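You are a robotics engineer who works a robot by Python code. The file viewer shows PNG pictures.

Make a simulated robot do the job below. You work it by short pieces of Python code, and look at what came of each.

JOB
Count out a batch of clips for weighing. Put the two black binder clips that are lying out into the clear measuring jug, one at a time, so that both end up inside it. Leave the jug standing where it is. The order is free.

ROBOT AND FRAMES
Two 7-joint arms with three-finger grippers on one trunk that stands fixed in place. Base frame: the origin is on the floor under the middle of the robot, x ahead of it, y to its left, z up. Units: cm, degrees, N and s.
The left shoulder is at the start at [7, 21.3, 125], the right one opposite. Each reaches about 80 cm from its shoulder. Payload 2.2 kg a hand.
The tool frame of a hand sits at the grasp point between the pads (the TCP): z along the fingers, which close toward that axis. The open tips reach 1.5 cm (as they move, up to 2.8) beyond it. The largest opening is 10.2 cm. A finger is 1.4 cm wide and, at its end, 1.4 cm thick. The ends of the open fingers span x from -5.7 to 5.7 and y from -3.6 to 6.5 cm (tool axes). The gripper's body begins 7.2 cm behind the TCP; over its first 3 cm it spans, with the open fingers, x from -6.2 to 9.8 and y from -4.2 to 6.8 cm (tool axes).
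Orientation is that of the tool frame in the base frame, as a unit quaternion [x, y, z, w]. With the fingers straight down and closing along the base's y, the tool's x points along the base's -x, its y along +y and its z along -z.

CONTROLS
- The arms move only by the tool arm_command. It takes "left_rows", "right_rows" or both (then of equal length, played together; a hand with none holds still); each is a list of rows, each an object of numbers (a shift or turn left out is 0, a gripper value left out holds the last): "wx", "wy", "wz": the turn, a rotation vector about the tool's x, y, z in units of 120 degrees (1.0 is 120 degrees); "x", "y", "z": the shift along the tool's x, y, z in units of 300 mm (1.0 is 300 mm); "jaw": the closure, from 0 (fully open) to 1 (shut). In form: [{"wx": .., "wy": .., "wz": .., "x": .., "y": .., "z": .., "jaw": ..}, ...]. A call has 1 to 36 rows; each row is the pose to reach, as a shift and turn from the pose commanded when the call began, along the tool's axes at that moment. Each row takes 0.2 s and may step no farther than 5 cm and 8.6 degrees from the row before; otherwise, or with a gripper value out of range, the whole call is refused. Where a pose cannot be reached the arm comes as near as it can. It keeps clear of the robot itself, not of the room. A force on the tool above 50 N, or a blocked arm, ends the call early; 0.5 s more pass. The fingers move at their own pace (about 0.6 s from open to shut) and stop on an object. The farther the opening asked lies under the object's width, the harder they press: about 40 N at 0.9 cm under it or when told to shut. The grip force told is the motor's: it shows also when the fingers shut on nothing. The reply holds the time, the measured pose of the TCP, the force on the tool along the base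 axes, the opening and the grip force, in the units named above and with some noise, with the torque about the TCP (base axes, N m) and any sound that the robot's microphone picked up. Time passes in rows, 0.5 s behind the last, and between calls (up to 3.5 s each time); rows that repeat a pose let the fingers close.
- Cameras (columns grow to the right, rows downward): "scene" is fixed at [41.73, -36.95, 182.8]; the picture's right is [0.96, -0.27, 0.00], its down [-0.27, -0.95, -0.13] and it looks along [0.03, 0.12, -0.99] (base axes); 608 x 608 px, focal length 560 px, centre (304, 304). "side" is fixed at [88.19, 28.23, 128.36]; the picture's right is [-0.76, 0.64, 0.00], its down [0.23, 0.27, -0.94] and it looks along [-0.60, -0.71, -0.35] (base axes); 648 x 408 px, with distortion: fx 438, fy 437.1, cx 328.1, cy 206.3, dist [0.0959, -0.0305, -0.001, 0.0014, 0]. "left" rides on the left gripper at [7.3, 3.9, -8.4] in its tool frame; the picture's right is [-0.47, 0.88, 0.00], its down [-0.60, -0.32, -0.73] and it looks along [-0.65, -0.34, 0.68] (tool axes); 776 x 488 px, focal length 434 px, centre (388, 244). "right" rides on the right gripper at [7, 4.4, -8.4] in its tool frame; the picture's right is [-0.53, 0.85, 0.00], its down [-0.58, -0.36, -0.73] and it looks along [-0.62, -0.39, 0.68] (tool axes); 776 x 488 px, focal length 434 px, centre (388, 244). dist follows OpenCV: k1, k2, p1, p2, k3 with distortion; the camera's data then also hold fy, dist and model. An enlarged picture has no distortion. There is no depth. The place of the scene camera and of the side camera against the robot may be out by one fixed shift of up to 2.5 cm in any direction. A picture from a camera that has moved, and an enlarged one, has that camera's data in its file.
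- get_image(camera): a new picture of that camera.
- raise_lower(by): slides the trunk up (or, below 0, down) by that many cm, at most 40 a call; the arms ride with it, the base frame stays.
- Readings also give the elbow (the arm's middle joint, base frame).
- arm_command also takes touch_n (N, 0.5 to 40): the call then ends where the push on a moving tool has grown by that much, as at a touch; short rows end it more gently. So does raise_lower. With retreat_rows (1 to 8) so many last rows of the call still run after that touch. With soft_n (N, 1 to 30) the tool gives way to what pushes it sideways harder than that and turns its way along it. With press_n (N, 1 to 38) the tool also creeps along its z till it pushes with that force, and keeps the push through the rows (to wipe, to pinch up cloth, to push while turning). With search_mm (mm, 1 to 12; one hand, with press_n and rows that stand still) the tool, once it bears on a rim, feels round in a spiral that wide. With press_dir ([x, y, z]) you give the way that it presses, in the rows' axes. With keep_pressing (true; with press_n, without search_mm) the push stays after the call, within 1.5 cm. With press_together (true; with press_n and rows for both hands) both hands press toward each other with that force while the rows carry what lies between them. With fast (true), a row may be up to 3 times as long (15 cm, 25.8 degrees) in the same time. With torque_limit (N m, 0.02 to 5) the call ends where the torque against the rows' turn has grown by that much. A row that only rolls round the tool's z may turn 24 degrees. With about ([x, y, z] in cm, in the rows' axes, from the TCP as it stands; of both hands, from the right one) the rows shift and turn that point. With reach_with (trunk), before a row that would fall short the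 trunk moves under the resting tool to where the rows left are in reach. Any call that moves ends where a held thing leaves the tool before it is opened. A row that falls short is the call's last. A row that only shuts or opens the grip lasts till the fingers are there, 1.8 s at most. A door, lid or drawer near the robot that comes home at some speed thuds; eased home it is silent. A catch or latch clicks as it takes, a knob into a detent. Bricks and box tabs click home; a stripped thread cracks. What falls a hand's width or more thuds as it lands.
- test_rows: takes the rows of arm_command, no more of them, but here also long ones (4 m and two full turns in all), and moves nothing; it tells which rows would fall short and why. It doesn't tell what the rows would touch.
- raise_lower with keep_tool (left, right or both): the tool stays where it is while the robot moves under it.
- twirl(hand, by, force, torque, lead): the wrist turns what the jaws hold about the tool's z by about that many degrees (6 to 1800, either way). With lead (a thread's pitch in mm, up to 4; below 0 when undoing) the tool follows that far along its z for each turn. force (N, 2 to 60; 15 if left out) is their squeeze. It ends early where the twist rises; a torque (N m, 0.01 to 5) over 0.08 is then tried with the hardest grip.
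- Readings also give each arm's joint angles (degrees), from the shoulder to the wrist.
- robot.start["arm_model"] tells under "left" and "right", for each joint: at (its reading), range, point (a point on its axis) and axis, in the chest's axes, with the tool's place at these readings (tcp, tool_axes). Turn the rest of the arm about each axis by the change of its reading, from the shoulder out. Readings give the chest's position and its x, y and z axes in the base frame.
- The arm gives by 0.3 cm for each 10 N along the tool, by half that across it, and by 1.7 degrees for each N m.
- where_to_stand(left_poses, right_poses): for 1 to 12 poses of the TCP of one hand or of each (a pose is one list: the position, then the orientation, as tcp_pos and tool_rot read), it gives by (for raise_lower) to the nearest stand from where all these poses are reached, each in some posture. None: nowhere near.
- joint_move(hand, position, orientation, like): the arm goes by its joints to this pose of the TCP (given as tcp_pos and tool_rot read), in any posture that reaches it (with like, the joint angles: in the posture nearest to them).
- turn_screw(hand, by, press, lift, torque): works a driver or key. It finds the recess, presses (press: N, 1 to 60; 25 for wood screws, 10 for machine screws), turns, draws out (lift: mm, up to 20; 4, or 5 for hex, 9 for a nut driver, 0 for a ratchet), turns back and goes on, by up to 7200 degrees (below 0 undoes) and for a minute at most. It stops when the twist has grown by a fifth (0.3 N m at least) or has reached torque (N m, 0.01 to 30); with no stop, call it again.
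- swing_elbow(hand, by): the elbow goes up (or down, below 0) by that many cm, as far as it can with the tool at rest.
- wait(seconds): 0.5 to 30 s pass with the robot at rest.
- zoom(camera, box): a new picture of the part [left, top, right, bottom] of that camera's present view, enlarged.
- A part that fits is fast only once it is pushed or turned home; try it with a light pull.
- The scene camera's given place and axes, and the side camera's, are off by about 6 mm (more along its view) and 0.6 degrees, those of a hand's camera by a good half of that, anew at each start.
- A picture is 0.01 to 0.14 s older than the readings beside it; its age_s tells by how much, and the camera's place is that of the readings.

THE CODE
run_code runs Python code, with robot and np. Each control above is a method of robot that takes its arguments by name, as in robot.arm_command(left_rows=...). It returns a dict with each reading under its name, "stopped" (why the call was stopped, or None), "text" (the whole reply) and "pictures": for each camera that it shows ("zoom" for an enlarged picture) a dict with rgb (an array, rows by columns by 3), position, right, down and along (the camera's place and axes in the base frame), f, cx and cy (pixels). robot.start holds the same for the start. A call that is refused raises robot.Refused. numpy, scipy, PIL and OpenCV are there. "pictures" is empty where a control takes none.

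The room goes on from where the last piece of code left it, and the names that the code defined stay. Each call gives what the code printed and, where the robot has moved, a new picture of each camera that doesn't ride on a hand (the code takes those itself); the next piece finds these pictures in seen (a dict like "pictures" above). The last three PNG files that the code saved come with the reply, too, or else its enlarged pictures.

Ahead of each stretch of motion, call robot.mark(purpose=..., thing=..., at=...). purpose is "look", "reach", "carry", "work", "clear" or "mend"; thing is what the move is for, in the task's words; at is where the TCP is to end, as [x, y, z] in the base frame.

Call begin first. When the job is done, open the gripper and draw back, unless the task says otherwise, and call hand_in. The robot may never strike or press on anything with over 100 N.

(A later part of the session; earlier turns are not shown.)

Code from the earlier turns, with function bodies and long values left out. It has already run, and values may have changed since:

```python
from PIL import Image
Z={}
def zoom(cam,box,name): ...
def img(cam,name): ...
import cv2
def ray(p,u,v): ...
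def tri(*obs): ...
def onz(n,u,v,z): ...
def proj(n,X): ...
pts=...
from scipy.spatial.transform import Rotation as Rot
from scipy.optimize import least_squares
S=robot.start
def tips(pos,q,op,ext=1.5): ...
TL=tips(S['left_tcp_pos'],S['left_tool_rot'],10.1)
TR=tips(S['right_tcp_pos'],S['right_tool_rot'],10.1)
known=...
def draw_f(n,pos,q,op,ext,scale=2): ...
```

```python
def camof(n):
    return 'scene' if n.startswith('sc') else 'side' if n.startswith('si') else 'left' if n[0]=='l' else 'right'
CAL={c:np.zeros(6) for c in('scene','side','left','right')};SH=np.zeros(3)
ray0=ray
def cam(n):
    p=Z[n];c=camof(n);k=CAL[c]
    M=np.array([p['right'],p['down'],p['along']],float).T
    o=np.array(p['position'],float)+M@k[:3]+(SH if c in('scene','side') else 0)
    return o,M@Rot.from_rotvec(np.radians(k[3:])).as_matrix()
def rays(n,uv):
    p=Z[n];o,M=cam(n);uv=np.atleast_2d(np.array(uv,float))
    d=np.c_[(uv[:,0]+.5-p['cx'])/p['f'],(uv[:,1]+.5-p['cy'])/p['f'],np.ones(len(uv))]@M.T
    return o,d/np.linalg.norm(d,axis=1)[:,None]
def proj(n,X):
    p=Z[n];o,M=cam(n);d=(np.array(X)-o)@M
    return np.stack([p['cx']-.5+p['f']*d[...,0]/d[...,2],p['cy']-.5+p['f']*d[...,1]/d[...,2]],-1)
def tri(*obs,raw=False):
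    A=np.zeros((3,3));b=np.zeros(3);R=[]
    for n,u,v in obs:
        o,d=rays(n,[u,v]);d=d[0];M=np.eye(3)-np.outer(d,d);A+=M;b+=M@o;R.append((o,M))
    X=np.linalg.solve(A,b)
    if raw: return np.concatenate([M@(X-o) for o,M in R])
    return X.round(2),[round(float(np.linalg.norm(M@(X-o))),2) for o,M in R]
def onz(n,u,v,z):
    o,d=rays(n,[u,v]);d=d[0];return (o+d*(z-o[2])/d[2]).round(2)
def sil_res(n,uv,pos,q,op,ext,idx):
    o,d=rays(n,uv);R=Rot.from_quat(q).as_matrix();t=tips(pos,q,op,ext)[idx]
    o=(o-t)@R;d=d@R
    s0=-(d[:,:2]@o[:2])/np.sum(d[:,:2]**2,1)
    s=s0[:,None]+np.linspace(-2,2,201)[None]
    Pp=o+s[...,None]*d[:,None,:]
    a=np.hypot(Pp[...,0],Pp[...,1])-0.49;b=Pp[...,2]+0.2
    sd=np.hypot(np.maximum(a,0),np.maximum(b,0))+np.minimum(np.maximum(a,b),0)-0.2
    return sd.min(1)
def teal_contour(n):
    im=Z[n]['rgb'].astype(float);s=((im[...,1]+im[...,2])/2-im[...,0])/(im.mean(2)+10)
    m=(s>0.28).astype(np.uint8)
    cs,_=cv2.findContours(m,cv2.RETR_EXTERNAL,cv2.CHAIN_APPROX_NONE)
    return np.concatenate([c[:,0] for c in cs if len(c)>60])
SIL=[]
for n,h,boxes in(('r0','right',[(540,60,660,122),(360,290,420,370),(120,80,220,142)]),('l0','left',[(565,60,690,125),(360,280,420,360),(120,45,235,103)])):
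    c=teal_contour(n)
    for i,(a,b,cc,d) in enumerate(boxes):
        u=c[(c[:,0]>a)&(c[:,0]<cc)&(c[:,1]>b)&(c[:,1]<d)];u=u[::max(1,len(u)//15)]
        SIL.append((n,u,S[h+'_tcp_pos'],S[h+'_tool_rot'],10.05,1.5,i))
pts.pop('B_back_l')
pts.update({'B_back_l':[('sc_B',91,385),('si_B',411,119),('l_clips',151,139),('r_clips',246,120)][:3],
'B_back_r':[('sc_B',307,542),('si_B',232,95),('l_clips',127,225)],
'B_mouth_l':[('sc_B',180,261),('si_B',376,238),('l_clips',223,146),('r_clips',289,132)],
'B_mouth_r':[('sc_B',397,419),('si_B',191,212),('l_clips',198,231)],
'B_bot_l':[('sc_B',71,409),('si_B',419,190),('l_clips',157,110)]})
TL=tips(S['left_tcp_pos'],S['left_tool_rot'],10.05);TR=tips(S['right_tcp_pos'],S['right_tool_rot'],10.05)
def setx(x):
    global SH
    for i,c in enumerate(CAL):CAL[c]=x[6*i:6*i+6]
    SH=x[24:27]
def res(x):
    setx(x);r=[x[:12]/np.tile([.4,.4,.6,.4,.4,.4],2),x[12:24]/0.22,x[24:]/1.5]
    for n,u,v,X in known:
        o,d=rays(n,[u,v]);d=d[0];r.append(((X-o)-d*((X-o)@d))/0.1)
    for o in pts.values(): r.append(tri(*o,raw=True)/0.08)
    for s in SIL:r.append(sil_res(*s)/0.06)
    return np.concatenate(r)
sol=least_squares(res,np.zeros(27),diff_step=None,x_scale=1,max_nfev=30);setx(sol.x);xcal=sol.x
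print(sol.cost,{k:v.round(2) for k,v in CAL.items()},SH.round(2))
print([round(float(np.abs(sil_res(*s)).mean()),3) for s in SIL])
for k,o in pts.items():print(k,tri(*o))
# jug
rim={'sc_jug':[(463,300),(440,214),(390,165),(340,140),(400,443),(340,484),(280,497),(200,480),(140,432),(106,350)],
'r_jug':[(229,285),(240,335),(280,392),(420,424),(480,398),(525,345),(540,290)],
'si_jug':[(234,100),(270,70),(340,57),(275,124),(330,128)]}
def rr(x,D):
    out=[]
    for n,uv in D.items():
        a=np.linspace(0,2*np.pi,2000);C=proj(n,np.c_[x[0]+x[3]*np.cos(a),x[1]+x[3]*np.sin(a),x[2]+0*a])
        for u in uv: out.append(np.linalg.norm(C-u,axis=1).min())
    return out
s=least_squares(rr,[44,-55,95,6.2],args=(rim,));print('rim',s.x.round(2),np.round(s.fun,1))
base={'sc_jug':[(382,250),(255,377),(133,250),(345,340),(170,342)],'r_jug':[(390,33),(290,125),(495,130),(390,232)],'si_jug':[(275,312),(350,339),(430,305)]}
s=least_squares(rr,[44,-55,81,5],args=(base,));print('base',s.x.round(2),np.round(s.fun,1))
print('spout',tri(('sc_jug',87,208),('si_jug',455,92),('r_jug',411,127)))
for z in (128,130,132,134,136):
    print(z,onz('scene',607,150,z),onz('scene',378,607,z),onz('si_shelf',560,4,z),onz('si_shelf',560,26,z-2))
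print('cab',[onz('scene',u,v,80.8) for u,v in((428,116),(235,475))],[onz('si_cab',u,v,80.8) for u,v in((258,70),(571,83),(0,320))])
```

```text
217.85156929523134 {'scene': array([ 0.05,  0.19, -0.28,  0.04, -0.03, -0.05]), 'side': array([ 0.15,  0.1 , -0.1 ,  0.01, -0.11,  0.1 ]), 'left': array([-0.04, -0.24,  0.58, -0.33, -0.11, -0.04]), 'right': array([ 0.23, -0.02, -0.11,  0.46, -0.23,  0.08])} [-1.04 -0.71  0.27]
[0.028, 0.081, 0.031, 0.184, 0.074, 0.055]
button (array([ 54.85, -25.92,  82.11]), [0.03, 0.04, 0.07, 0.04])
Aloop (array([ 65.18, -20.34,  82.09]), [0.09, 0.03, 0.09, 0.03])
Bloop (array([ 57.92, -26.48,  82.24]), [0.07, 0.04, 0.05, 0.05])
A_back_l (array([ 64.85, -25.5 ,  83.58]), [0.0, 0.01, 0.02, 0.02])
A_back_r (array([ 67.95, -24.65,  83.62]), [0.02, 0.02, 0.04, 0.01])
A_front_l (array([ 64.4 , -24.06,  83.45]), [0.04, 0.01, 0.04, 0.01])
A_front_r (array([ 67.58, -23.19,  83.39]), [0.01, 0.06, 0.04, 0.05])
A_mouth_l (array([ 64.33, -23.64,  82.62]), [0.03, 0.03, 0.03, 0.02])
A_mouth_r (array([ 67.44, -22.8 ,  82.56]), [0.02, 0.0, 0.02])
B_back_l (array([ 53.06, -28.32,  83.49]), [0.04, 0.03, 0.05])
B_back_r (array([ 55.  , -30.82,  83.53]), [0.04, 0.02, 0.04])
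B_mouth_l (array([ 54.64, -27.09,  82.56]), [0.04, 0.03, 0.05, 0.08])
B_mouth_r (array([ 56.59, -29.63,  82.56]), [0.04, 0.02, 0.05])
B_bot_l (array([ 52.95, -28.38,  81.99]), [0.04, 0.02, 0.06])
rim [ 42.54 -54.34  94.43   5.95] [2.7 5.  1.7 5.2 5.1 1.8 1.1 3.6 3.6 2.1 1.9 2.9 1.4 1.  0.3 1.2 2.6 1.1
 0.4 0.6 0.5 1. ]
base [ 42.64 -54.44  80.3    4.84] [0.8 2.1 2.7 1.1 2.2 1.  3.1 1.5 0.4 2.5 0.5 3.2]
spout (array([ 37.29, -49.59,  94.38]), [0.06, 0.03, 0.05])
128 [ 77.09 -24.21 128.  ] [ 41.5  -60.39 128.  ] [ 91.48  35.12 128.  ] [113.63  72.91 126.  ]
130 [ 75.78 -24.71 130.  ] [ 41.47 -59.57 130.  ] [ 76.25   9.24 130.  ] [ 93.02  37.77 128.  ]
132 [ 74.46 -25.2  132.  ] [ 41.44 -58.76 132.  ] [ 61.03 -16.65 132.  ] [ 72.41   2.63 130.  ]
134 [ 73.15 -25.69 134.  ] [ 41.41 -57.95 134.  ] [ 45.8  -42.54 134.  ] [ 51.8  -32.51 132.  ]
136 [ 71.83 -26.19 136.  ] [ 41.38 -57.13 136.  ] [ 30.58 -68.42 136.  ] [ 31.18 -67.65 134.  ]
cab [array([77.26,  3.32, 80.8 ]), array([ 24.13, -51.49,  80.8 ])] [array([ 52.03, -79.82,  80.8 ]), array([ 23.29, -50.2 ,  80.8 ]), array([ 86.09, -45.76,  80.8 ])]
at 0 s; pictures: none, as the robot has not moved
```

```python
zoom('scene',[55,380,295,620-12],'sc_Rh')
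zoom('scene',[60,0,300,130],'sc_Lh')
for z in(131,132,133,134,135):print(z,onz('si_Rf',257,45,z),onz('scene',232,438,z))
AM=S['arm_model']['right']
def fk(q,chest):
    R=np.eye(3);t=np.zeros(3);J=[]
    for i in range(7):
        p=np.array(AM['point'][i]);a=np.array(AM['axis'][i]);a=a/np.linalg.norm(a)
        J.append(R@p+t+chest)
        Ri=Rot.from_rotvec(a*np.radians(q[i]-AM['at'][i])).as_matrix()
        t=t+R@(p-Ri@p);R=R@Ri
    return R@np.array(AM['tcp'])+t+chest,R@np.array(AM['tool_axes']).T,J
R0=Rot.from_quat([0,1,0,0])
def ori(yaw,tilt=0,az=0):
    # tool z leans toward azimuth az by tilt
    ax=np.array([np.sin(np.radians(az)),-np.cos(np.radians(az)),0])
    return Rot.from_rotvec(ax*np.radians(tilt))*Rot.from_euler('z',yaw,degrees=True)*R0
def ik(p,R,q0,h):
    lo,hi=np.array(AM['range']).T;q0=np.clip(q0,lo+.01,hi-.01)
    def f(q):
        a,b,_=fk(q,np.array([0,0,h]));return np.r_[a-p,30*(Rot.from_matrix(b)*R.inv()).as_rotvec(),0.002*(q-q0)]
    s=least_squares(f,q0,bounds=(lo,hi));return s.x.round(0),round(float(np.linalg.norm(s.fun[:6])),2),fk(s.x,np.array([0,0,h]))[2][3].round(0)
X={k:tri(*o)[0] for k,o in pts.items()}
G={}
for c in 'AB':
    b=(X[c+'_back_l']+X[c+'_back_r'])/2;m=(X[c+'_mouth_l']+X[c+'_mouth_r'])/2
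    w=(X[c+'_back_r']-X[c+'_back_l'])+(X[c+'_mouth_r']-X[c+'_mouth_l']);ang=np.degrees(np.arctan2(w[1],w[0]))+90
    u=np.array([np.cos(np.radians(ang)),np.sin(np.radians(ang)),0])
    G[c]=((b+m)/2+0.35*u,ang);print(c,G[c],np.linalg.norm(w)/2,(m-b)@u)
for h in(124.9,112,107):
  for tilt in(2,4,6,8,12):
    R=ori(G['A'][1]-150,tilt,0);p=np.r_[G['A'][0][:2],82.3]-2.8*R.apply([0,0,1])
    print(h,tilt,ik(p,R,np.array(AM['at']),h))
for tilt in (0,3,5,7,10):
    R=ori(G['A'][1]-150,tilt,0);p=np.r_[G['A'][0][:2],82.3]-2.8*R.apply([0,0,1])
    poses=[list(p)+list(R.as_quat()),[55.1,-28.7,85.1]+list(ori(7.7).as_quat()),[42.5,-54.4,101]+list(ori(-20).as_quat()),[42.5,-54.4,90]+list(ori(-20).as_quat())]
    print(tilt,robot.where_to_stand(right_poses=[[float(a) for a in b] for b in poses])['text'])
```

```text
sc_Rh (608, 608, 3) {'position': array([ 41.73, -36.95, 182.8 ]), 'right': array([ 0.962 , -0.2731,  0.    ]), 'down': array([-0.2709, -0.9543, -0.1263]), 'along': array([ 0.0345,  0.1215, -0.992 ]), 'f': 1417.7, 'cx': 630.8, 'cy': -162.1, 'age_s': 0.097}
sc_Lh (608, 608, 3) {'position': array([ 41.73, -36.95, 182.8 ]), 'right': array([ 0.962 , -0.2731,  0.    ]), 'down': array([-0.2709, -0.9543, -0.1263]), 'along': array([ 0.0345,  0.1215, -0.992 ]), 'f': 1417.7, 'cx': 618.1, 'cy': 770.1, 'age_s': 0.097}
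131 [ 60.79  -6.25 131.  ] [ 32.81 -41.58 131.  ]
132 [ 49.95 -20.24 132.  ] [ 32.96 -41.51 132.  ]
133 [ 39.1  -34.24 133.  ] [ 33.11 -41.44 133.  ]
134 [ 28.25 -48.23 134.  ] [ 33.26 -41.37 134.  ]
135 [ 17.41 -62.22 135.  ] [ 33.41 -41.3  135.  ]
A (array([ 66.05059299, -23.80978251,  83.095     ]), np.float64(105.2238863379239)) 3.217941888847595 1.9251372854486017
B (array([ 55.09957061, -28.75114987,  83.035     ]), np.float64(37.66187180197101)) 3.183366928269501 1.9940444891305344
124.9 2 (array([ 85., -19., 123.,  61.,  90.,  52., 172.]), 8.33, array([ 36., -14., 121.]))
124.9 4 (array([ 85., -19., 124.,  61.,  90.,  50., 172.]), 7.6, array([ 36., -14., 121.]))
124.9 6 (array([ 86., -19., 125.,  61.,  90.,  48., 172.]), 6.86, array([ 36., -14., 121.]))
124.9 8 (array([ 86., -19., 126.,  61.,  90.,  47., 172.]), 6.12, array([ 36., -14., 121.]))
124.9 12 (array([ 87., -19., 129.,  61.,  90.,  43., 172.]), 4.64, array([ 36., -14., 121.]))
112 2 (array([ 96., -23., 115.,  68.,  87.,  67., 172.]), 8.02, array([ 36., -12., 114.]))
112 4 (array([ 97., -23., 117.,  69.,  86.,  64., 172.]), 7.35, array([ 36., -12., 114.]))
112 6 (array([ 98., -23., 120.,  69.,  86.,  62., 172.]), 6.68, array([ 36., -12., 115.]))
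112 8 (array([ 99., -23., 122.,  70.,  86.,  59., 172.]), 6.01, array([ 36., -12., 115.]))
112 12 (array([101., -23., 126.,  72.,  85.,  54., 172.]), 4.64, array([ 35., -12., 116.]))
107 2 (array([100., -23., 112.,  68.,  85.,  73., 172.]), 8.3, array([ 36., -12., 111.]))
107 4 (array([102., -23., 115.,  69.,  84.,  70., 172.]), 7.68, array([ 35., -12., 112.]))
107 6 (array([103., -23., 118.,  70.,  83.,  67., 172.]), 7.06, array([ 35., -12., 112.]))
107 8 (array([105., -23., 121.,  71.,  83.,  64., 172.]), 6.42, array([ 35., -12., 113.]))
107 12 (array([107., -23., 126.,  73.,  82.,  58., 172.]), 5.13, array([ 35., -12., 114.]))
0 by: None
3 by: None
5 by: None
7 by: None
10 by: -20.0
at 0 s; pictures: scene, side, sc_Rh.png, sc_Lh.png
```

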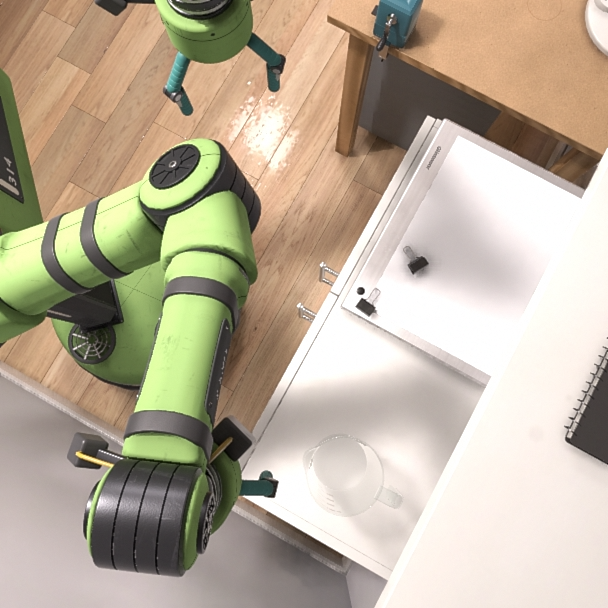

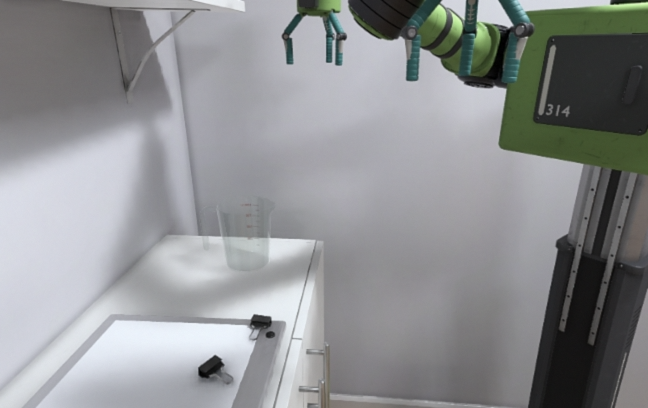

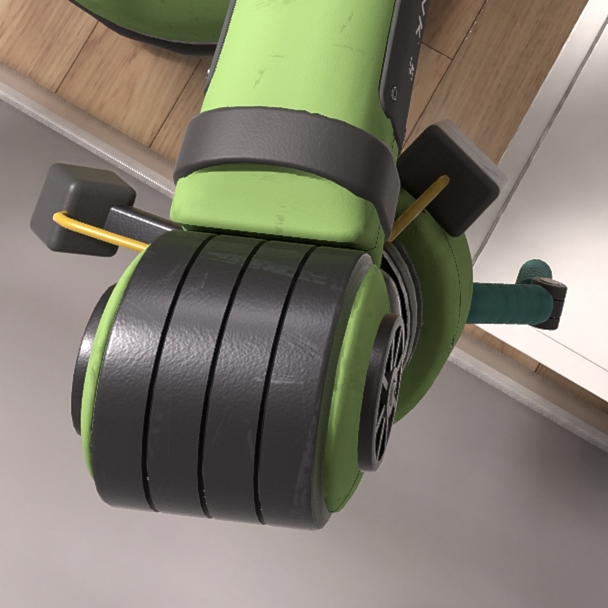

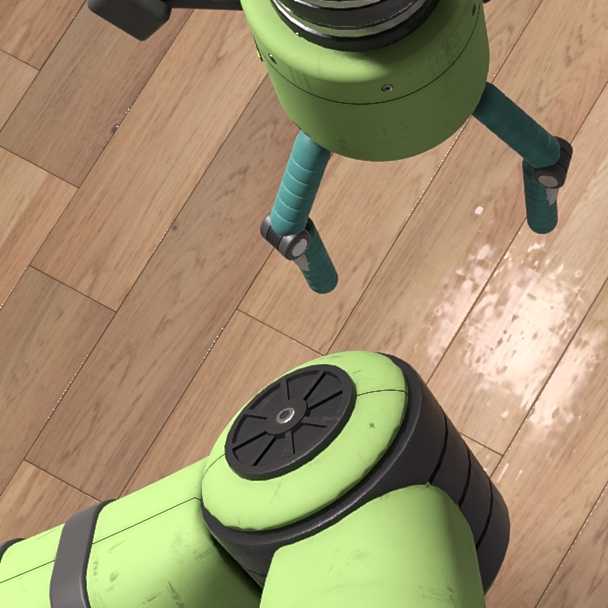

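```python
q0=np.array([100,0,0,30,0,80,0.])
for h in(110,107,104):
  for tilt in(3,5,7,9,11):
    R=ori(G['A'][1]-30,tilt,0);p=np.r_[G['A'][0][:2],82.4]-2.8*R.apply([0,0,1])
    print(h,tilt,ik(p,R,np.array(AM['at']),h))
for yaw in (7.7,127.7):
    print('B',yaw,ik(np.array([55.1,-28.7,85.1]),ori(yaw),np.array(AM['at']),106))
for yaw in (7.7,40,75,127.7):
  for z in(101,90):print('jug',yaw,z,ik(np.array([42.5,-54.4,z]),ori(yaw),np.array(AM['at']),106))
def rows_from(p0,R0_,poses):
    out=[]
    for p,R,j in poses:
        d=R0_.inv().apply(np.array(p)-p0)/30;w=np.degrees((R0_.inv()*R).as_rotvec())/120
        r=dict(x=float(d[0]),y=float(d[1]),z=float(d[2]),wx=float(w[0]),wy=float(w[1]),wz=float(w[2]))
        if j is not None:r['jaw']=float(j)
        out.append(r)
    return out
for tilt in (4,6,8,9,10):
    R=ori(G['A'][1]-30,tilt,0);p=np.r_[G['A'][0][:2],82.4]-2.8*R.apply([0,0,1])
    print(tilt,robot.where_to_stand(right_poses=[[float(a) for a in list(p)+list(R.as_quat())]])['text'])
    print(robot.test_rows(right_rows=rows_from(np.array(S['right_tcp_pos']),Rot.from_quat(S['right_tool_rot']),[(p+[0,0,18+14],R,None),(p+[0,0,18],R,None)]))['text'])
```

```text
110 3 (array([86., -9., 86., 24., 95., 85., 90.]), 0.01, array([ 37., -19., 108.]))
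110 5 (array([ 85., -14.,  85.,  35.,  97.,  83.,  84.]), 0.0, array([ 37., -17., 108.]))
110 7 (array([ 85., -17.,  85.,  42.,  99.,  82.,  80.]), 0.0, array([ 37., -15., 107.]))
110 9 (array([ 84., -20.,  84.,  47., 101.,  81.,  77.]), 0.0, array([ 36., -14., 107.]))
110 11 (array([ 83., -22.,  84.,  52., 103.,  80.,  75.]), 0.0, array([ 36., -13., 107.]))
107 3 (array([ 89., -10.,  86.,  26.,  95.,  88.,  89.]), 0.01, array([ 37., -19., 106.]))
107 5 (array([ 88., -14.,  85.,  36.,  97.,  86.,  84.]), 0.0, array([ 37., -17., 106.]))
107 7 (array([ 87., -18.,  84.,  42.,  98.,  85.,  80.]), 0.0, array([ 37., -15., 106.]))
107 9 (array([ 87., -20.,  83.,  48., 100.,  84.,  77.]), 0.0, array([ 36., -14., 106.]))
107 11 (array([ 86., -23.,  83.,  53., 102.,  83.,  75.]), 0.0, array([ 36., -12., 105.]))
104 3 (array([92., -9., 85., 25., 95., 91., 89.]), 0.01, array([ 37., -19., 105.]))
104 5 (array([ 91., -14.,  84.,  35.,  96.,  89.,  84.]), 0.0, array([ 37., -17., 105.]))
104 7 (array([ 90., -18.,  84.,  42.,  98.,  88.,  80.]), 0.0, array([ 37., -15., 104.]))
104 9 (array([ 90., -20.,  83.,  48.,  99.,  87.,  77.]), 0.0, array([ 36., -14., 104.]))
104 11 (array([ 89., -22.,  82.,  53., 101.,  86.,  75.]), 0.0, array([ 36., -12., 104.]))
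B 7.7 (array([ 70., -23.,  56.,  78., 115., 110., 127.]), 0.0, array([ 35., -12.,  98.]))
B 127.7 (array([ 70., -23.,  56.,  78., 115., 110.,   7.]), 0.0, array([ 35., -12.,  98.]))
jug 7.7 101 (array([103.,   9.,  74.,  69.,  83., 108.,  92.]), 0.0, array([ 35., -29., 113.]))
jug 7.7 90 (array([92.,  6., 82., 78., 90., 98., 88.]), 0.0, array([ 37., -27., 107.]))
jug 40 101 (array([104.,   9.,  75.,  69.,  82., 107.,  59.]), 0.0, array([ 35., -29., 114.]))
jug 40 90 (array([92.,  6., 82., 78., 90., 98., 56.]), 0.0, array([ 37., -27., 107.]))
jug 75 101 (array([105.,   9.,  76.,  69.,  80., 106.,  25.]), 0.0, array([ 35., -29., 114.]))
jug 75 90 (array([92.,  6., 82., 78., 90., 98., 21.]), 0.0, array([ 37., -27., 107.]))
jug 127.7 101 (array([107.,   8.,  79.,  69.,  77., 103., -27.]), 0.0, array([ 35., -28., 115.]))
jug 127.7 90 (array([ 92.,   6.,  82.,  78.,  90.,  98., -32.]), 0.0, array([ 37., -27., 107.]))
4 by: None
right hand would fall short: row 1 (row 1: the arm is stretched; short by 0.6 cm and 1.0 degrees; another posture of the arm reaches the last pose; with reach_with the robot looks for a place from which the rows are in reach)
6 by: None
every row is in reach
8 by: None
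every row is in reach
9 by: -20.0
every row is in reach
10 by: -20.0
every row is in reach
at 0 s; pictures: scene, side
```

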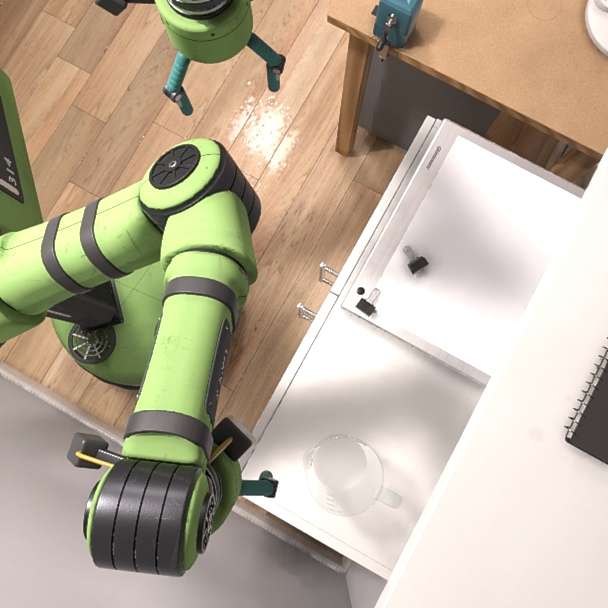

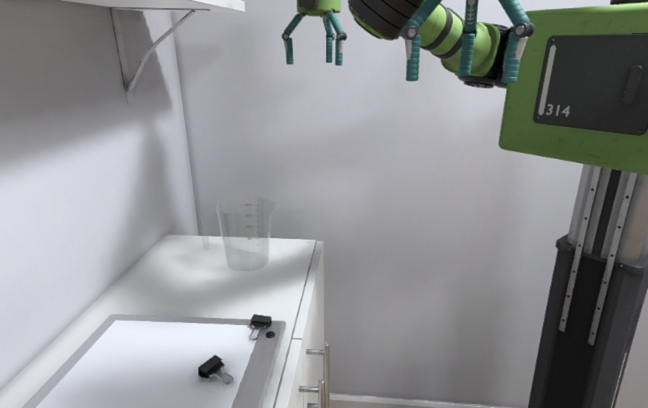

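```python
from scipy.spatial.transform import Slerp
def bez(C,t):
    C=[np.array(c,float) for c in C]
    while len(C)>1:C=[a*(1-t)+b*t for a,b in zip(C,C[1:])]
    return C[0]
def ease(n,a=0.25):
    t=(np.arange(n)+.5)/n;v=np.minimum(1,np.minimum(t,1-t)/a);return np.cumsum(v)/v.sum()
def sample(poly,n):
    poly=np.array(poly);L=np.r_[0,np.cumsum(np.linalg.norm(np.diff(poly,axis=0),axis=1))];s=ease(n)
    return np.c_[[np.interp(s*L[-1],L,poly[:,i]) for i in range(3)]].T,s
def curve(*segs):
    return [bez(C,t) for C in segs for t in np.linspace(0,1,60)]
def plan(poly,Ra,Rb,n,j0=None,j1=None,rs=(0,1),js=(0,1)):
    Pp,s=sample(poly,n);sl=Slerp([0,1],Rot.concatenate([Ra,Rb]))
    f=lambda s,r:float(np.clip((s-r[0])/(r[1]-r[0]),0,1))
    out=[(p,sl(f(a,rs)),None if j0 is None else j0+(j1-j0)*f(a,js)) for p,a in zip(Pp,s)]
    pr=[(np.array(poly[0]),Ra,0)]+out
    print('max step',max(np.linalg.norm(a[0]-b[0]) for a,b in zip(pr,pr[1:])).round(2),max(np.degrees((a[1].inv()*b[1]).magnitude()) for a,b in zip(pr,pr[1:])).round(2))
    return out
def pose(r):return np.array(r['right_tcp_pos']),Rot.from_quat(r['right_tool_rot'])
RA=ori(G['A'][1]-30,5.5,0);pA=np.r_[G['A'][0][:2],82.4]-2.8*RA.apply([0,0,1])
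robot.mark(purpose='reach',thing='black binder clip',at=[float(a) for a in pA.round(1)])
r=robot.raise_lower(by=-16);print(r['text'])
p0,Rc=pose(r)
hov=pA+[0,0,3.5]
PL=plan(curve([p0,p0*0.5+hov*0.5+[0,0,4],hov+[-2,-1,8],hov]),Rc,RA,15,0,0.48,rs=(0,0.92),js=(0.2,0.85))
rows=rows_from(p0,Rc,PL)
t=robot.test_rows(right_rows=rows)['text'];print(t)
if 'every row' in t and not r['stopped']:
    r=robot.arm_command(right_rows=rows);print(r['text']);CMD=(hov,RA)
    img('right','r1');zoom('side',[160,290,300,400],'si_h1')
```

```text
t: 2.6
left_tcp_pos: [41.23, -3.29, 109.68]
left_tool_rot: [0.0, 1.0, 0.0, 0.0]
left_force: [1.2, 0.2, -0.6]
left_moment: [0.03, 0.01, -0.02]
left_opening: 10.01
left_grasp_force: 0.0
left_joint angles: [111.6, 6.6, -74.9, 82.1, -70.0, 109.3, -98.1]
left_elbow: [34.86, 22.02, 120.94]
right_tcp_pos: [28.91, -44.08, 109.48]
right_tool_rot: [-0.001, 1.0, -0.001, 0.0]
right_force: [-0.6, -0.1, -0.5]
right_moment: [0.0, -0.02, 0.0]
right_opening: 9.97
right_grasp_force: 0.1
right_joint angles: [103.8, -6.7, 58.2, 109.2, 63.8, 115.2, 67.6]
right_elbow: [35.91, -20.44, 117.53]
trunk travel left (down, up): [-62.7, 31.3]
chest position: [-0.08, 0.08, 108.99]
chest axes: [[1.0, 0.0, 0.0003], [0.0, 1.0, -0.0001], [-0.0003, 0.0001, 1.0]]
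max step 4.26 7.26
right hand would fall short: row 6, 7, 8, 9, 10, 11, 12, 13, 14, 15 (row 6: the arm would meet the other arm; short by 3.0 cm and 5.0 degrees; another posture of the arm reaches the last pose; with reach_with the robot looks for a place from which the rows are in reach)
at 3 s; pictures: scene, side
```

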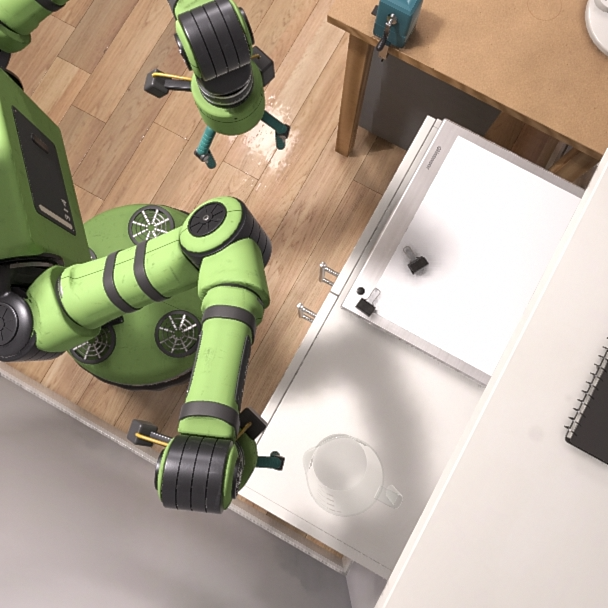

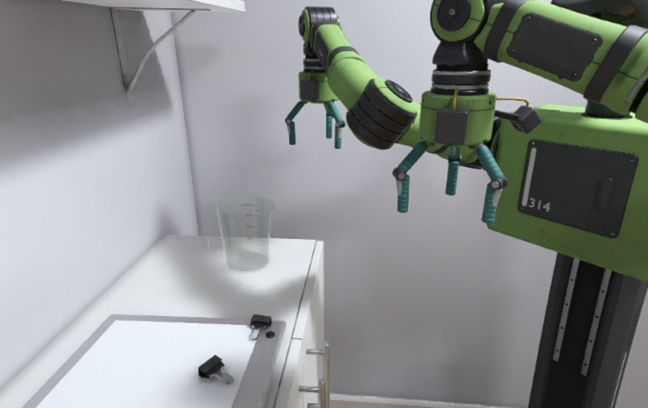

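```python
RB=ori(G['B'][1]-30);pB=np.r_[G['B'][0][:2],85.25]
J=np.array([42.55,-54.4,0]);RJ=ori(45)
rest=[(pA,RA,None),(pA+[-1,0,6],RA,None),(J+[8,10,102],RJ,None),(J+[0,0,101],RJ,None),(J+[0,0,90],RJ,None),(J+[0,0,101],RJ,None),(J+[5,10,101],RJ,None),(pB+[0,0,4],RB,None),(pB,RB,None),(pB+[0,0,6],RB,None),(J+[5,10,102],RB,None),(J+[0,0,101],RB,None),(J+[0,0,90],RB,None),(J+[0,0,104],RB,None)]
for name,C in dict(straight=[p0,hov+[0,0,10],hov],fw=[p0,[45,-42,106],hov+[-2,-4,10],hov],fw2=[p0,[50,-42,108],hov+[0,-4,14],hov]).items():
    PL=plan(curve(C),Rc,RA,15,0,0.48,rs=(0,0.92),js=(0.2,0.85))
    rows=rows_from(p0,Rc,PL+rest)
    print(name,robot.test_rows(right_rows=rows)['text'])
    for dy in(6,10,14):
        lrows=[dict(y=float(dy/30*s)) for s in list(ease(6))+[1]*(len(rows)-6)]
        print('  left',dy,robot.test_rows(right_rows=rows,left_rows=lrows)['text'])
```

```text
max step 4.32 7.26
straight right hand would fall short: row 6, 7, 8, 9, 10, 11, 12, 13, 14, 15, 16, 17, 18, 23, 24, 25, 26 (row 6: the arm would meet the other arm; short by 2.9 cm and 5.0 degrees; another posture of the arm reaches the last pose; with reach_with the robot looks for a place from which the rows are in reach)
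  left 6 right hand would fall short: row 7, 8, 9, 10 (row 7: joint 2, 6 at its end (1 is at the shoulder); short by 3.2 cm and 5.0 degrees; another posture of the arm reaches the last pose; with reach_with the robot looks for a place from which the rows are in reach)
  left 10 right hand would fall short: row 7, 8, 9, 10 (row 7: joint 2, 6 at its end (1 is at the shoulder); short by 3.2 cm and 5.0 degrees; another posture of the arm reaches the last pose; with reach_with the robot looks for a place from which the rows are in reach)
  left 14 right hand would fall short: row 7, 8, 9, 10 (row 7: joint 2, 6 at its end (1 is at the shoulder); short by 3.2 cm and 5.0 degrees; another posture of the arm reaches the last pose; with reach_with the robot looks for a place from which the rows are in reach)
max step 4.33 7.26
fw every row is in reach
  left 6 every row is in reach
  left 10 every row is in reach
  left 14 every row is in reach
max step 4.55 7.26
fw2 every row is in reach
  left 6 every row is in reach
  left 10 every row is in reach
  left 14 every row is in reach
at 3 s; pictures: scene, side
```

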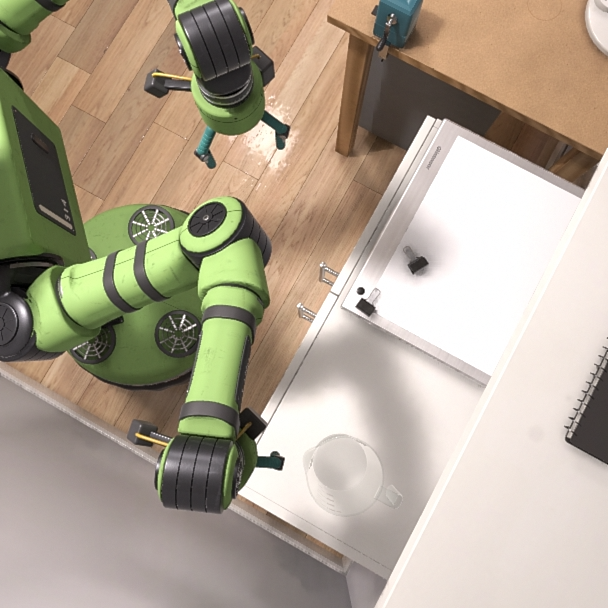

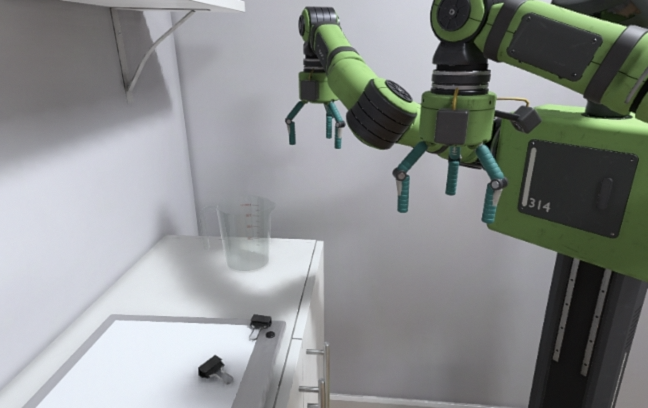

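```python
p0=np.array([29.0,-44.03,109.48])
PL=plan(curve([p0,[45,-42,106],hov+[-2,-4,10],hov]),Rc,RA,15,0,0.48,rs=(0,0.92),js=(0.2,0.85))
rows=rows_from(p0,Rc,PL)
robot.mark(purpose='reach',thing='black binder clip',at=[float(a) for a in pA.round(1)])
r=robot.arm_command(right_rows=rows);print(r['text']);CMD=(hov,RA);print(hov,RA.as_quat())
img('right','r1');zoom('side',[160,290,300,400],'si_h1');zoom('scene',[365,215,455,305],'sc_h1')
```

```text
max step 4.32 7.26
t: 6.1
left_tcp_pos: [41.16, -3.33, 109.62]
left_tool_rot: [-0.001, 1.0, 0.0, 0.0]
left_force: [-0.4, 0.9, -0.8]
left_moment: [0.03, -0.03, -0.01]
left_opening: 10.01
left_grasp_force: 0.1
left_joint angles: [111.6, 6.6, -74.9, 82.1, -70.0, 109.3, -98.1]
left_elbow: [34.74, 21.91, 120.68]
right_tcp_pos: [65.91, -23.92, 88.91]
right_tool_rot: [-0.607, 0.793, -0.031, 0.038]
right_force: [-0.5, 0.2, -0.1]
right_moment: [-0.01, 0.0, 0.05]
right_opening: 5.03
right_grasp_force: 0.0
right_joint angles: [90.2, -15.2, 87.1, 37.1, 94.2, 86.7, 83.2]
right_elbow: [37.04, -16.05, 109.07]
right joints allow a turn about the tool's z of: [90.0, -250.0]
trunk travel left (down, up): [-62.7, 31.3]
chest position: [-0.05, 0.07, 108.94]
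chest axes: [[1.0, 0.0, 0.0], [0.0, 1.0, 0.0], [0.0, 0.0, 1.0]]
[ 65.78222488 -23.80978251  88.68710936] [-0.60960746  0.79125018 -0.02928155  0.03800647]
r1 {'position': array([ 58.99, -29.54,  96.46]), 'right': array([-0.6752,  0.7344, -0.0685]), 'down': array([0.4253, 0.4634, 0.7774]), 'along': array([ 0.6027,  0.4958, -0.6252]), 'f': 434.1, 'cx': 388.0, 'cy': 244.0, 'age_s': 0.109}
si_h1 (411, 648, 3) {'position': array([ 88.19,  28.23, 128.36]), 'right': array([-0.7644,  0.6448,  0.    ]), 'down': array([ 0.2286,  0.271 , -0.935 ]), 'along': array([-0.6029, -0.7147, -0.3546]), 'f': 1660.3, 'cx': 690.6, 'cy': -313.7, 'age_s': 0.119}
sc_h1 (608, 608, 3) {'position': array([ 41.73, -36.95, 182.8 ]), 'right': array([ 0.962 , -0.2731,  0.    ]), 'down': array([-0.2709, -0.9543, -0.1263]), 'along': array([ 0.0345,  0.1215, -0.992 ]), 'f': 3780.7, 'cx': -412.1, 'cy': 601.2, 'age_s': 0.126}
at 6 s; pictures: scene, side, r1.png, si_h1.png, sc_h1.png
```

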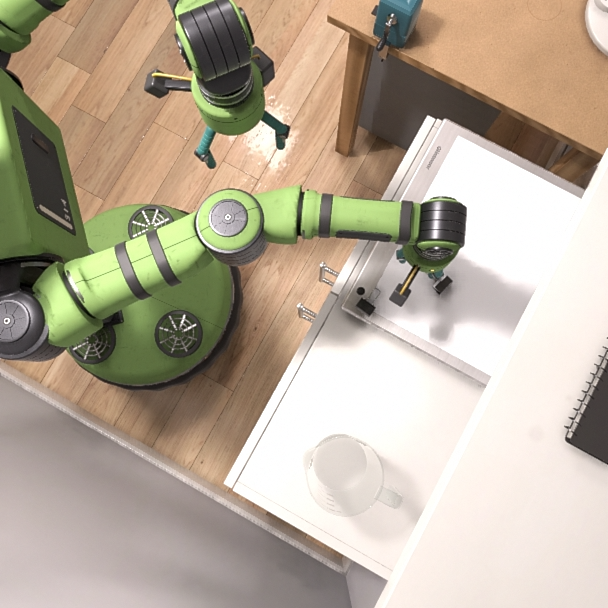

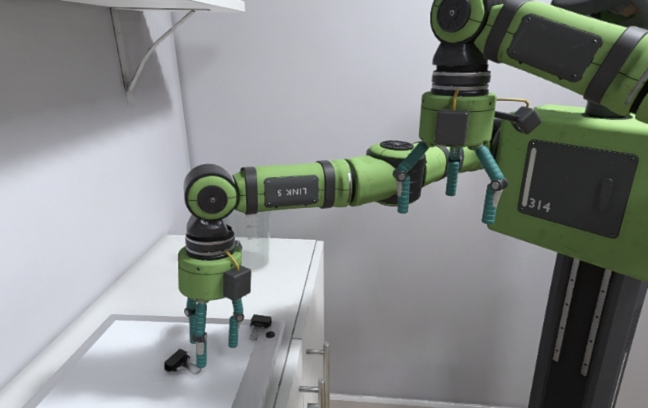

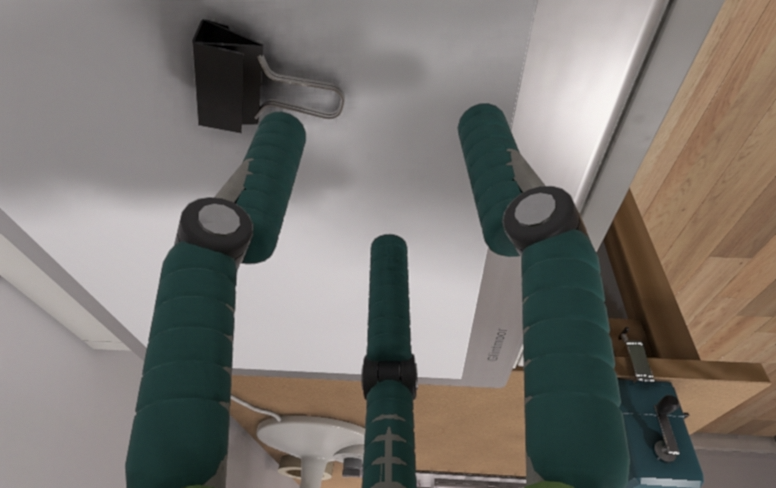

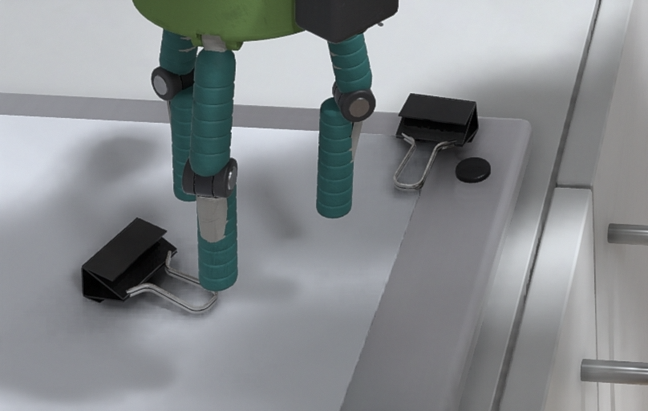

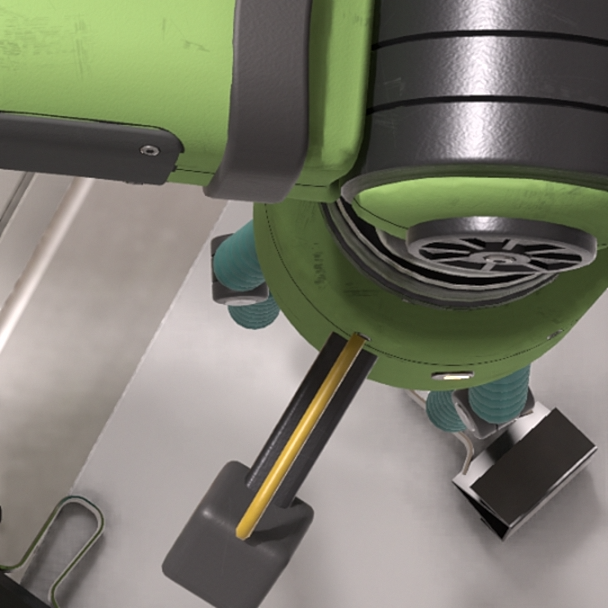

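```python
r1=r
zoom('scene',[420,262,465,307],'sc_A2');zoom('side',[150,325,250,388],'si_A2');zoom('right',[170,5,370,140],'r_A2')
print(robot.get_image(camera='right').keys())
```

```text
sc_A2 (608, 608, 3) {'position': array([ 41.73, -36.95, 182.8 ]), 'right': array([ 0.962 , -0.2731,  0.    ]), 'down': array([-0.2709, -0.9543, -0.1263]), 'along': array([ 0.0345,  0.1215, -0.992 ]), 'f': 7561.3, 'cx': -1567.3, 'cy': 567.5, 'age_s': 0.126}
si_A2 (411, 648, 3) {'position': array([ 88.19,  28.23, 128.36]), 'right': array([-0.7644,  0.6448,  0.    ]), 'down': array([ 0.2286,  0.271 , -0.935 ]), 'along': array([-0.6029, -0.7147, -0.3546]), 'f': 2884.2, 'cx': 1153.5, 'cy': -769.4, 'age_s': 0.119}
r_A2 (488, 776, 3) {'position': array([ 58.99, -29.54,  96.46]), 'right': array([-0.6752,  0.7344, -0.0685]), 'down': array([0.4253, 0.4634, 0.7774]), 'along': array([ 0.6027,  0.4958, -0.6252]), 'f': 1569.2, 'cx': 814.5, 'cy': 863.9, 'age_s': 0.109}
dict_keys(['stopped', 'text', 'taken', 'pictures'])
at 6 s; pictures: sc_A2.png, si_A2.png, r_A2.png
```

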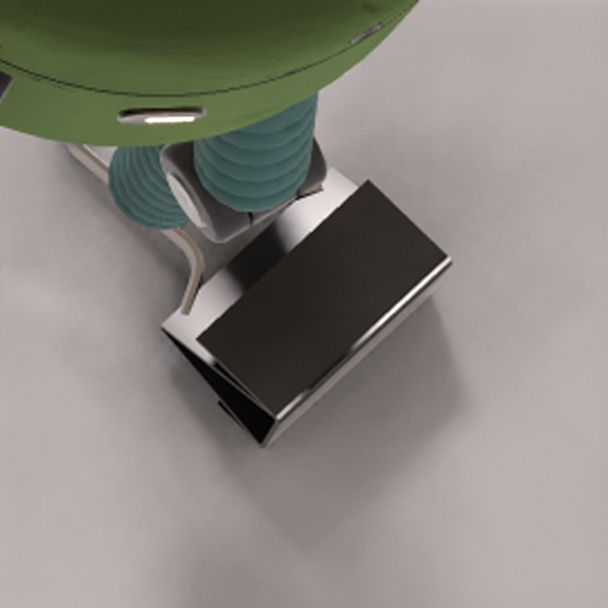

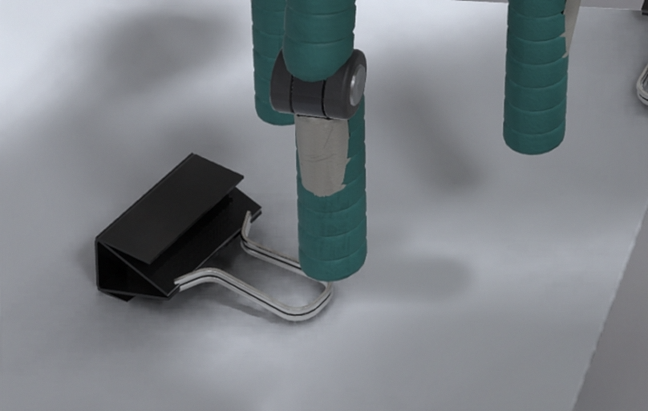

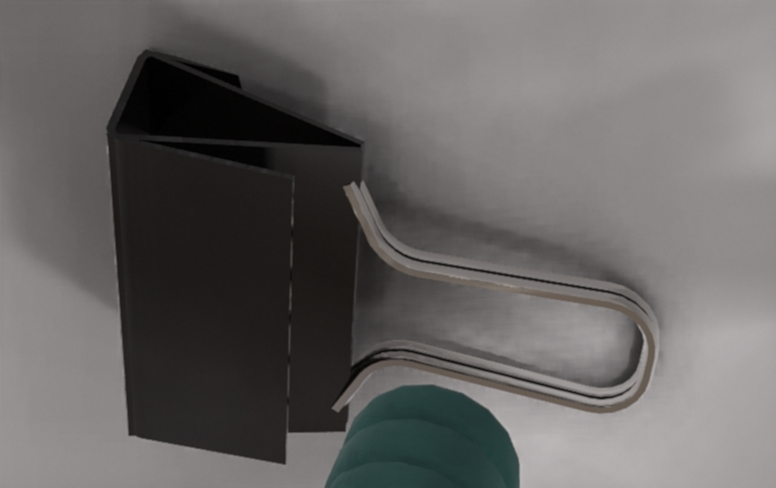

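```python
pts2={'C_back_l':[('sc_A2',277,419),('si_A2',191,153),('r_A2',110,133)],
'C_back_r':[('sc_A2',451,258),('si_A2',95,238),('r_A2',129,435)],
'C_front_l':[('sc_A2',196,339),('si_A2',244,176),('r_A2',293,177)],
'C_front_r':[('sc_A2',369,180),('si_A2',146,264),('r_A2',286,464)],
'C_mouth_l':[('sc_A2',161,325),('si_A2',262,208),('r_A2',363,145)],
'C_mouth_r':[('sc_A2',334,167),('si_A2',168,296),('r_A2',348,431)],
'C_bot_l':[('sc_A2',263,447),('r_A2',146,50)],
'C_botf_l':[('sc_A2',218,403),('r_A2',240,75)]}
for k,o in pts2.items():print(k,tri(*o),tri(*o[:2]),tri(o[1],o[-1]) if len(o)>2 else '')
# fingertip extension from the side picture and hand picture
c=teal_contour('si_A2');c1=teal_contour('r1')
S2=[]
for n,c_,boxes in(('si_A2',c,[(495,90,575,160),(292,210,375,290),(245,90,270,130)]),('r1',c1,[(450,95,520,140),(360,225,420,280),(245,105,315,150)])):
    for i,(a,b,cc,d) in enumerate(boxes):
        u=c_[(c_[:,0]>a)&(c_[:,0]<cc)&(c_[:,1]>b)&(c_[:,1]<d)];u=u[::max(1,len(u)//15)];S2.append((n,u,i))
for n in('si_A2','r1'):
    s=least_squares(lambda x:np.concatenate([sil_res(m,u,np.array(r1['right_tcp_pos'])+x[2]*Z[n]['right'],r1['right_tool_rot'],x[0],x[1],i) for m,u,i in S2 if m==n]),[5,2.7,0.01],loss='soft_l1',f_scale=.05)
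    print(n,s.x,np.abs(s.fun).mean())
X.update({k:tri(*o)[0] for k,o in pts2.items()})
def grasp_of(c):
    b=(X[c+'_back_l']+X[c+'_back_r'])/2;m=(X[c+'_mouth_l']+X[c+'_mouth_r'])/2
    w=(X[c+'_back_r']-X[c+'_back_l'])+(X[c+'_mouth_r']-X[c+'_mouth_l']);ang=np.degrees(np.arctan2(w[1],w[0]))+90
    u=np.array([np.cos(np.radians(ang)),np.sin(np.radians(ang)),0])
    G[c]=((b+m)/2+0.35*u,ang);print(c,G[c],np.linalg.norm(w)/2,(m-b)@u)
grasp_of('C')
for tilt in (8,9,10,11,12,13,14,16):
    R=ori(G['C'][1]-30,tilt,-7);p=np.r_[G['C'][0][:2],82.6]-2.8*R.apply([0,0,1])
    print(tilt,ik(p,R,np.array(r1['right_joint angles']),108.95),robot.test_rows(right_rows=rows_from(*pose(r1),[(p+[-.3,0,2.5],R,None),(p,R,None)]))['text'])
```

```text
C_back_l (array([ 68.3 , -30.32,  83.61]), [0.04, 0.09, 0.13]) (array([ 68.33, -30.38,  83.65]), [0.03, 0.03]) (array([ 68.3 , -30.29,  83.63]), [0.11, 0.11])
C_back_r (array([ 71.2 , -28.88,  83.61]), [0.04, 0.08, 0.11]) (array([ 71.22, -28.93,  83.64]), [0.02, 0.02]) (array([ 71.2 , -28.85,  83.63]), [0.09, 0.09])
C_front_l (array([ 67.62, -28.97,  83.44]), [0.06, 0.06, 0.11]) (array([ 67.65, -29.03,  83.45]), [0.01, 0.01]) (array([ 67.61, -28.93,  83.46]), [0.08, 0.08])
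C_front_r (array([ 70.55, -27.54,  83.4 ]), [0.05, 0.09, 0.12]) (array([ 70.57, -27.61,  83.41]), [0.04, 0.04]) (array([ 70.56, -27.5 ,  83.42]), [0.1, 0.1])
C_mouth_l (array([ 67.43, -28.6 ,  82.64]), [0.05, 0.06, 0.11]) (array([ 67.46, -28.65,  82.67]), [0.0, 0.0]) (array([ 67.42, -28.57,  82.66]), [0.08, 0.08])
C_mouth_r (array([ 70.33, -27.15,  82.64]), [0.07, 0.05, 0.12]) (array([ 70.36, -27.21,  82.65]), [0.0, 0.0]) (array([ 70.32, -27.1 ,  82.67]), [0.08, 0.08])
C_bot_l (array([ 68.57, -30.47,  81.67]), [0.06, 0.06]) (array([ 68.57, -30.47,  81.67]), [0.06, 0.06]) 
C_botf_l (array([ 68.17, -29.72,  81.65]), [0.07, 0.07]) (array([ 68.17, -29.72,  81.65]), [0.07, 0.07]) 
si_A2 [ 5.26195409  2.86451958 -0.03769871] 0.043695665892416614
r1 [5.1438034  2.64217391 0.09797235] 0.06419163905954672
C (array([ 69.15890748, -28.42423474,  83.125     ]), np.float64(116.48596802576273)) 3.240065585755942 1.931951633176452
8 (array([87.,  1., 87., 11., 94., 79., 81.]), 0.79, array([ 37., -25., 108.])) right hand would fall short: row 1, 2 (row 1: the arm is stretched; short by 1.0 cm and 2.0 degrees; no clear posture reaches the last pose from here; it does with the tool turned by [-1.0, -15.0, 0.0] degrees about the base axes; with reach_with the robot looks for a place from which the rows are in reach)
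9 (array([87.,  1., 87., 11., 94., 78., 81.]), 0.45, array([ 37., -25., 108.])) right hand would fall short: row 2 (row 2: the arm is stretched; short by 2.5 cm and 0.0 degrees; no clear posture reaches the last pose from here; it does with the tool turned by [-1.0, -15.0, 0.0] degrees about the base axes; with reach_with the robot looks for a place from which the rows are in reach)
10 (array([87.,  1., 87., 12., 95., 78., 81.]), 0.11, array([ 37., -25., 108.])) every row is in reach
11 (array([87., -4., 87., 23., 96., 77., 75.]), 0.0, array([ 37., -22., 107.])) every row is in reach
12 (array([87., -7., 87., 29., 97., 77., 72.]), 0.0, array([ 37., -20., 107.])) every row is in reach
13 (array([ 86., -10.,  87.,  34.,  97.,  76.,  69.]), 0.0, array([ 37., -19., 107.])) every row is in reach
14 (array([ 86., -11.,  87.,  37.,  98.,  75.,  67.]), 0.0, array([ 37., -18., 107.])) every row is in reach
16 (array([ 86., -14.,  88.,  44., 100.,  73.,  63.]), 0.0, array([ 37., -17., 107.])) every row is in reach
at 6 s; pictures: scene, side
```

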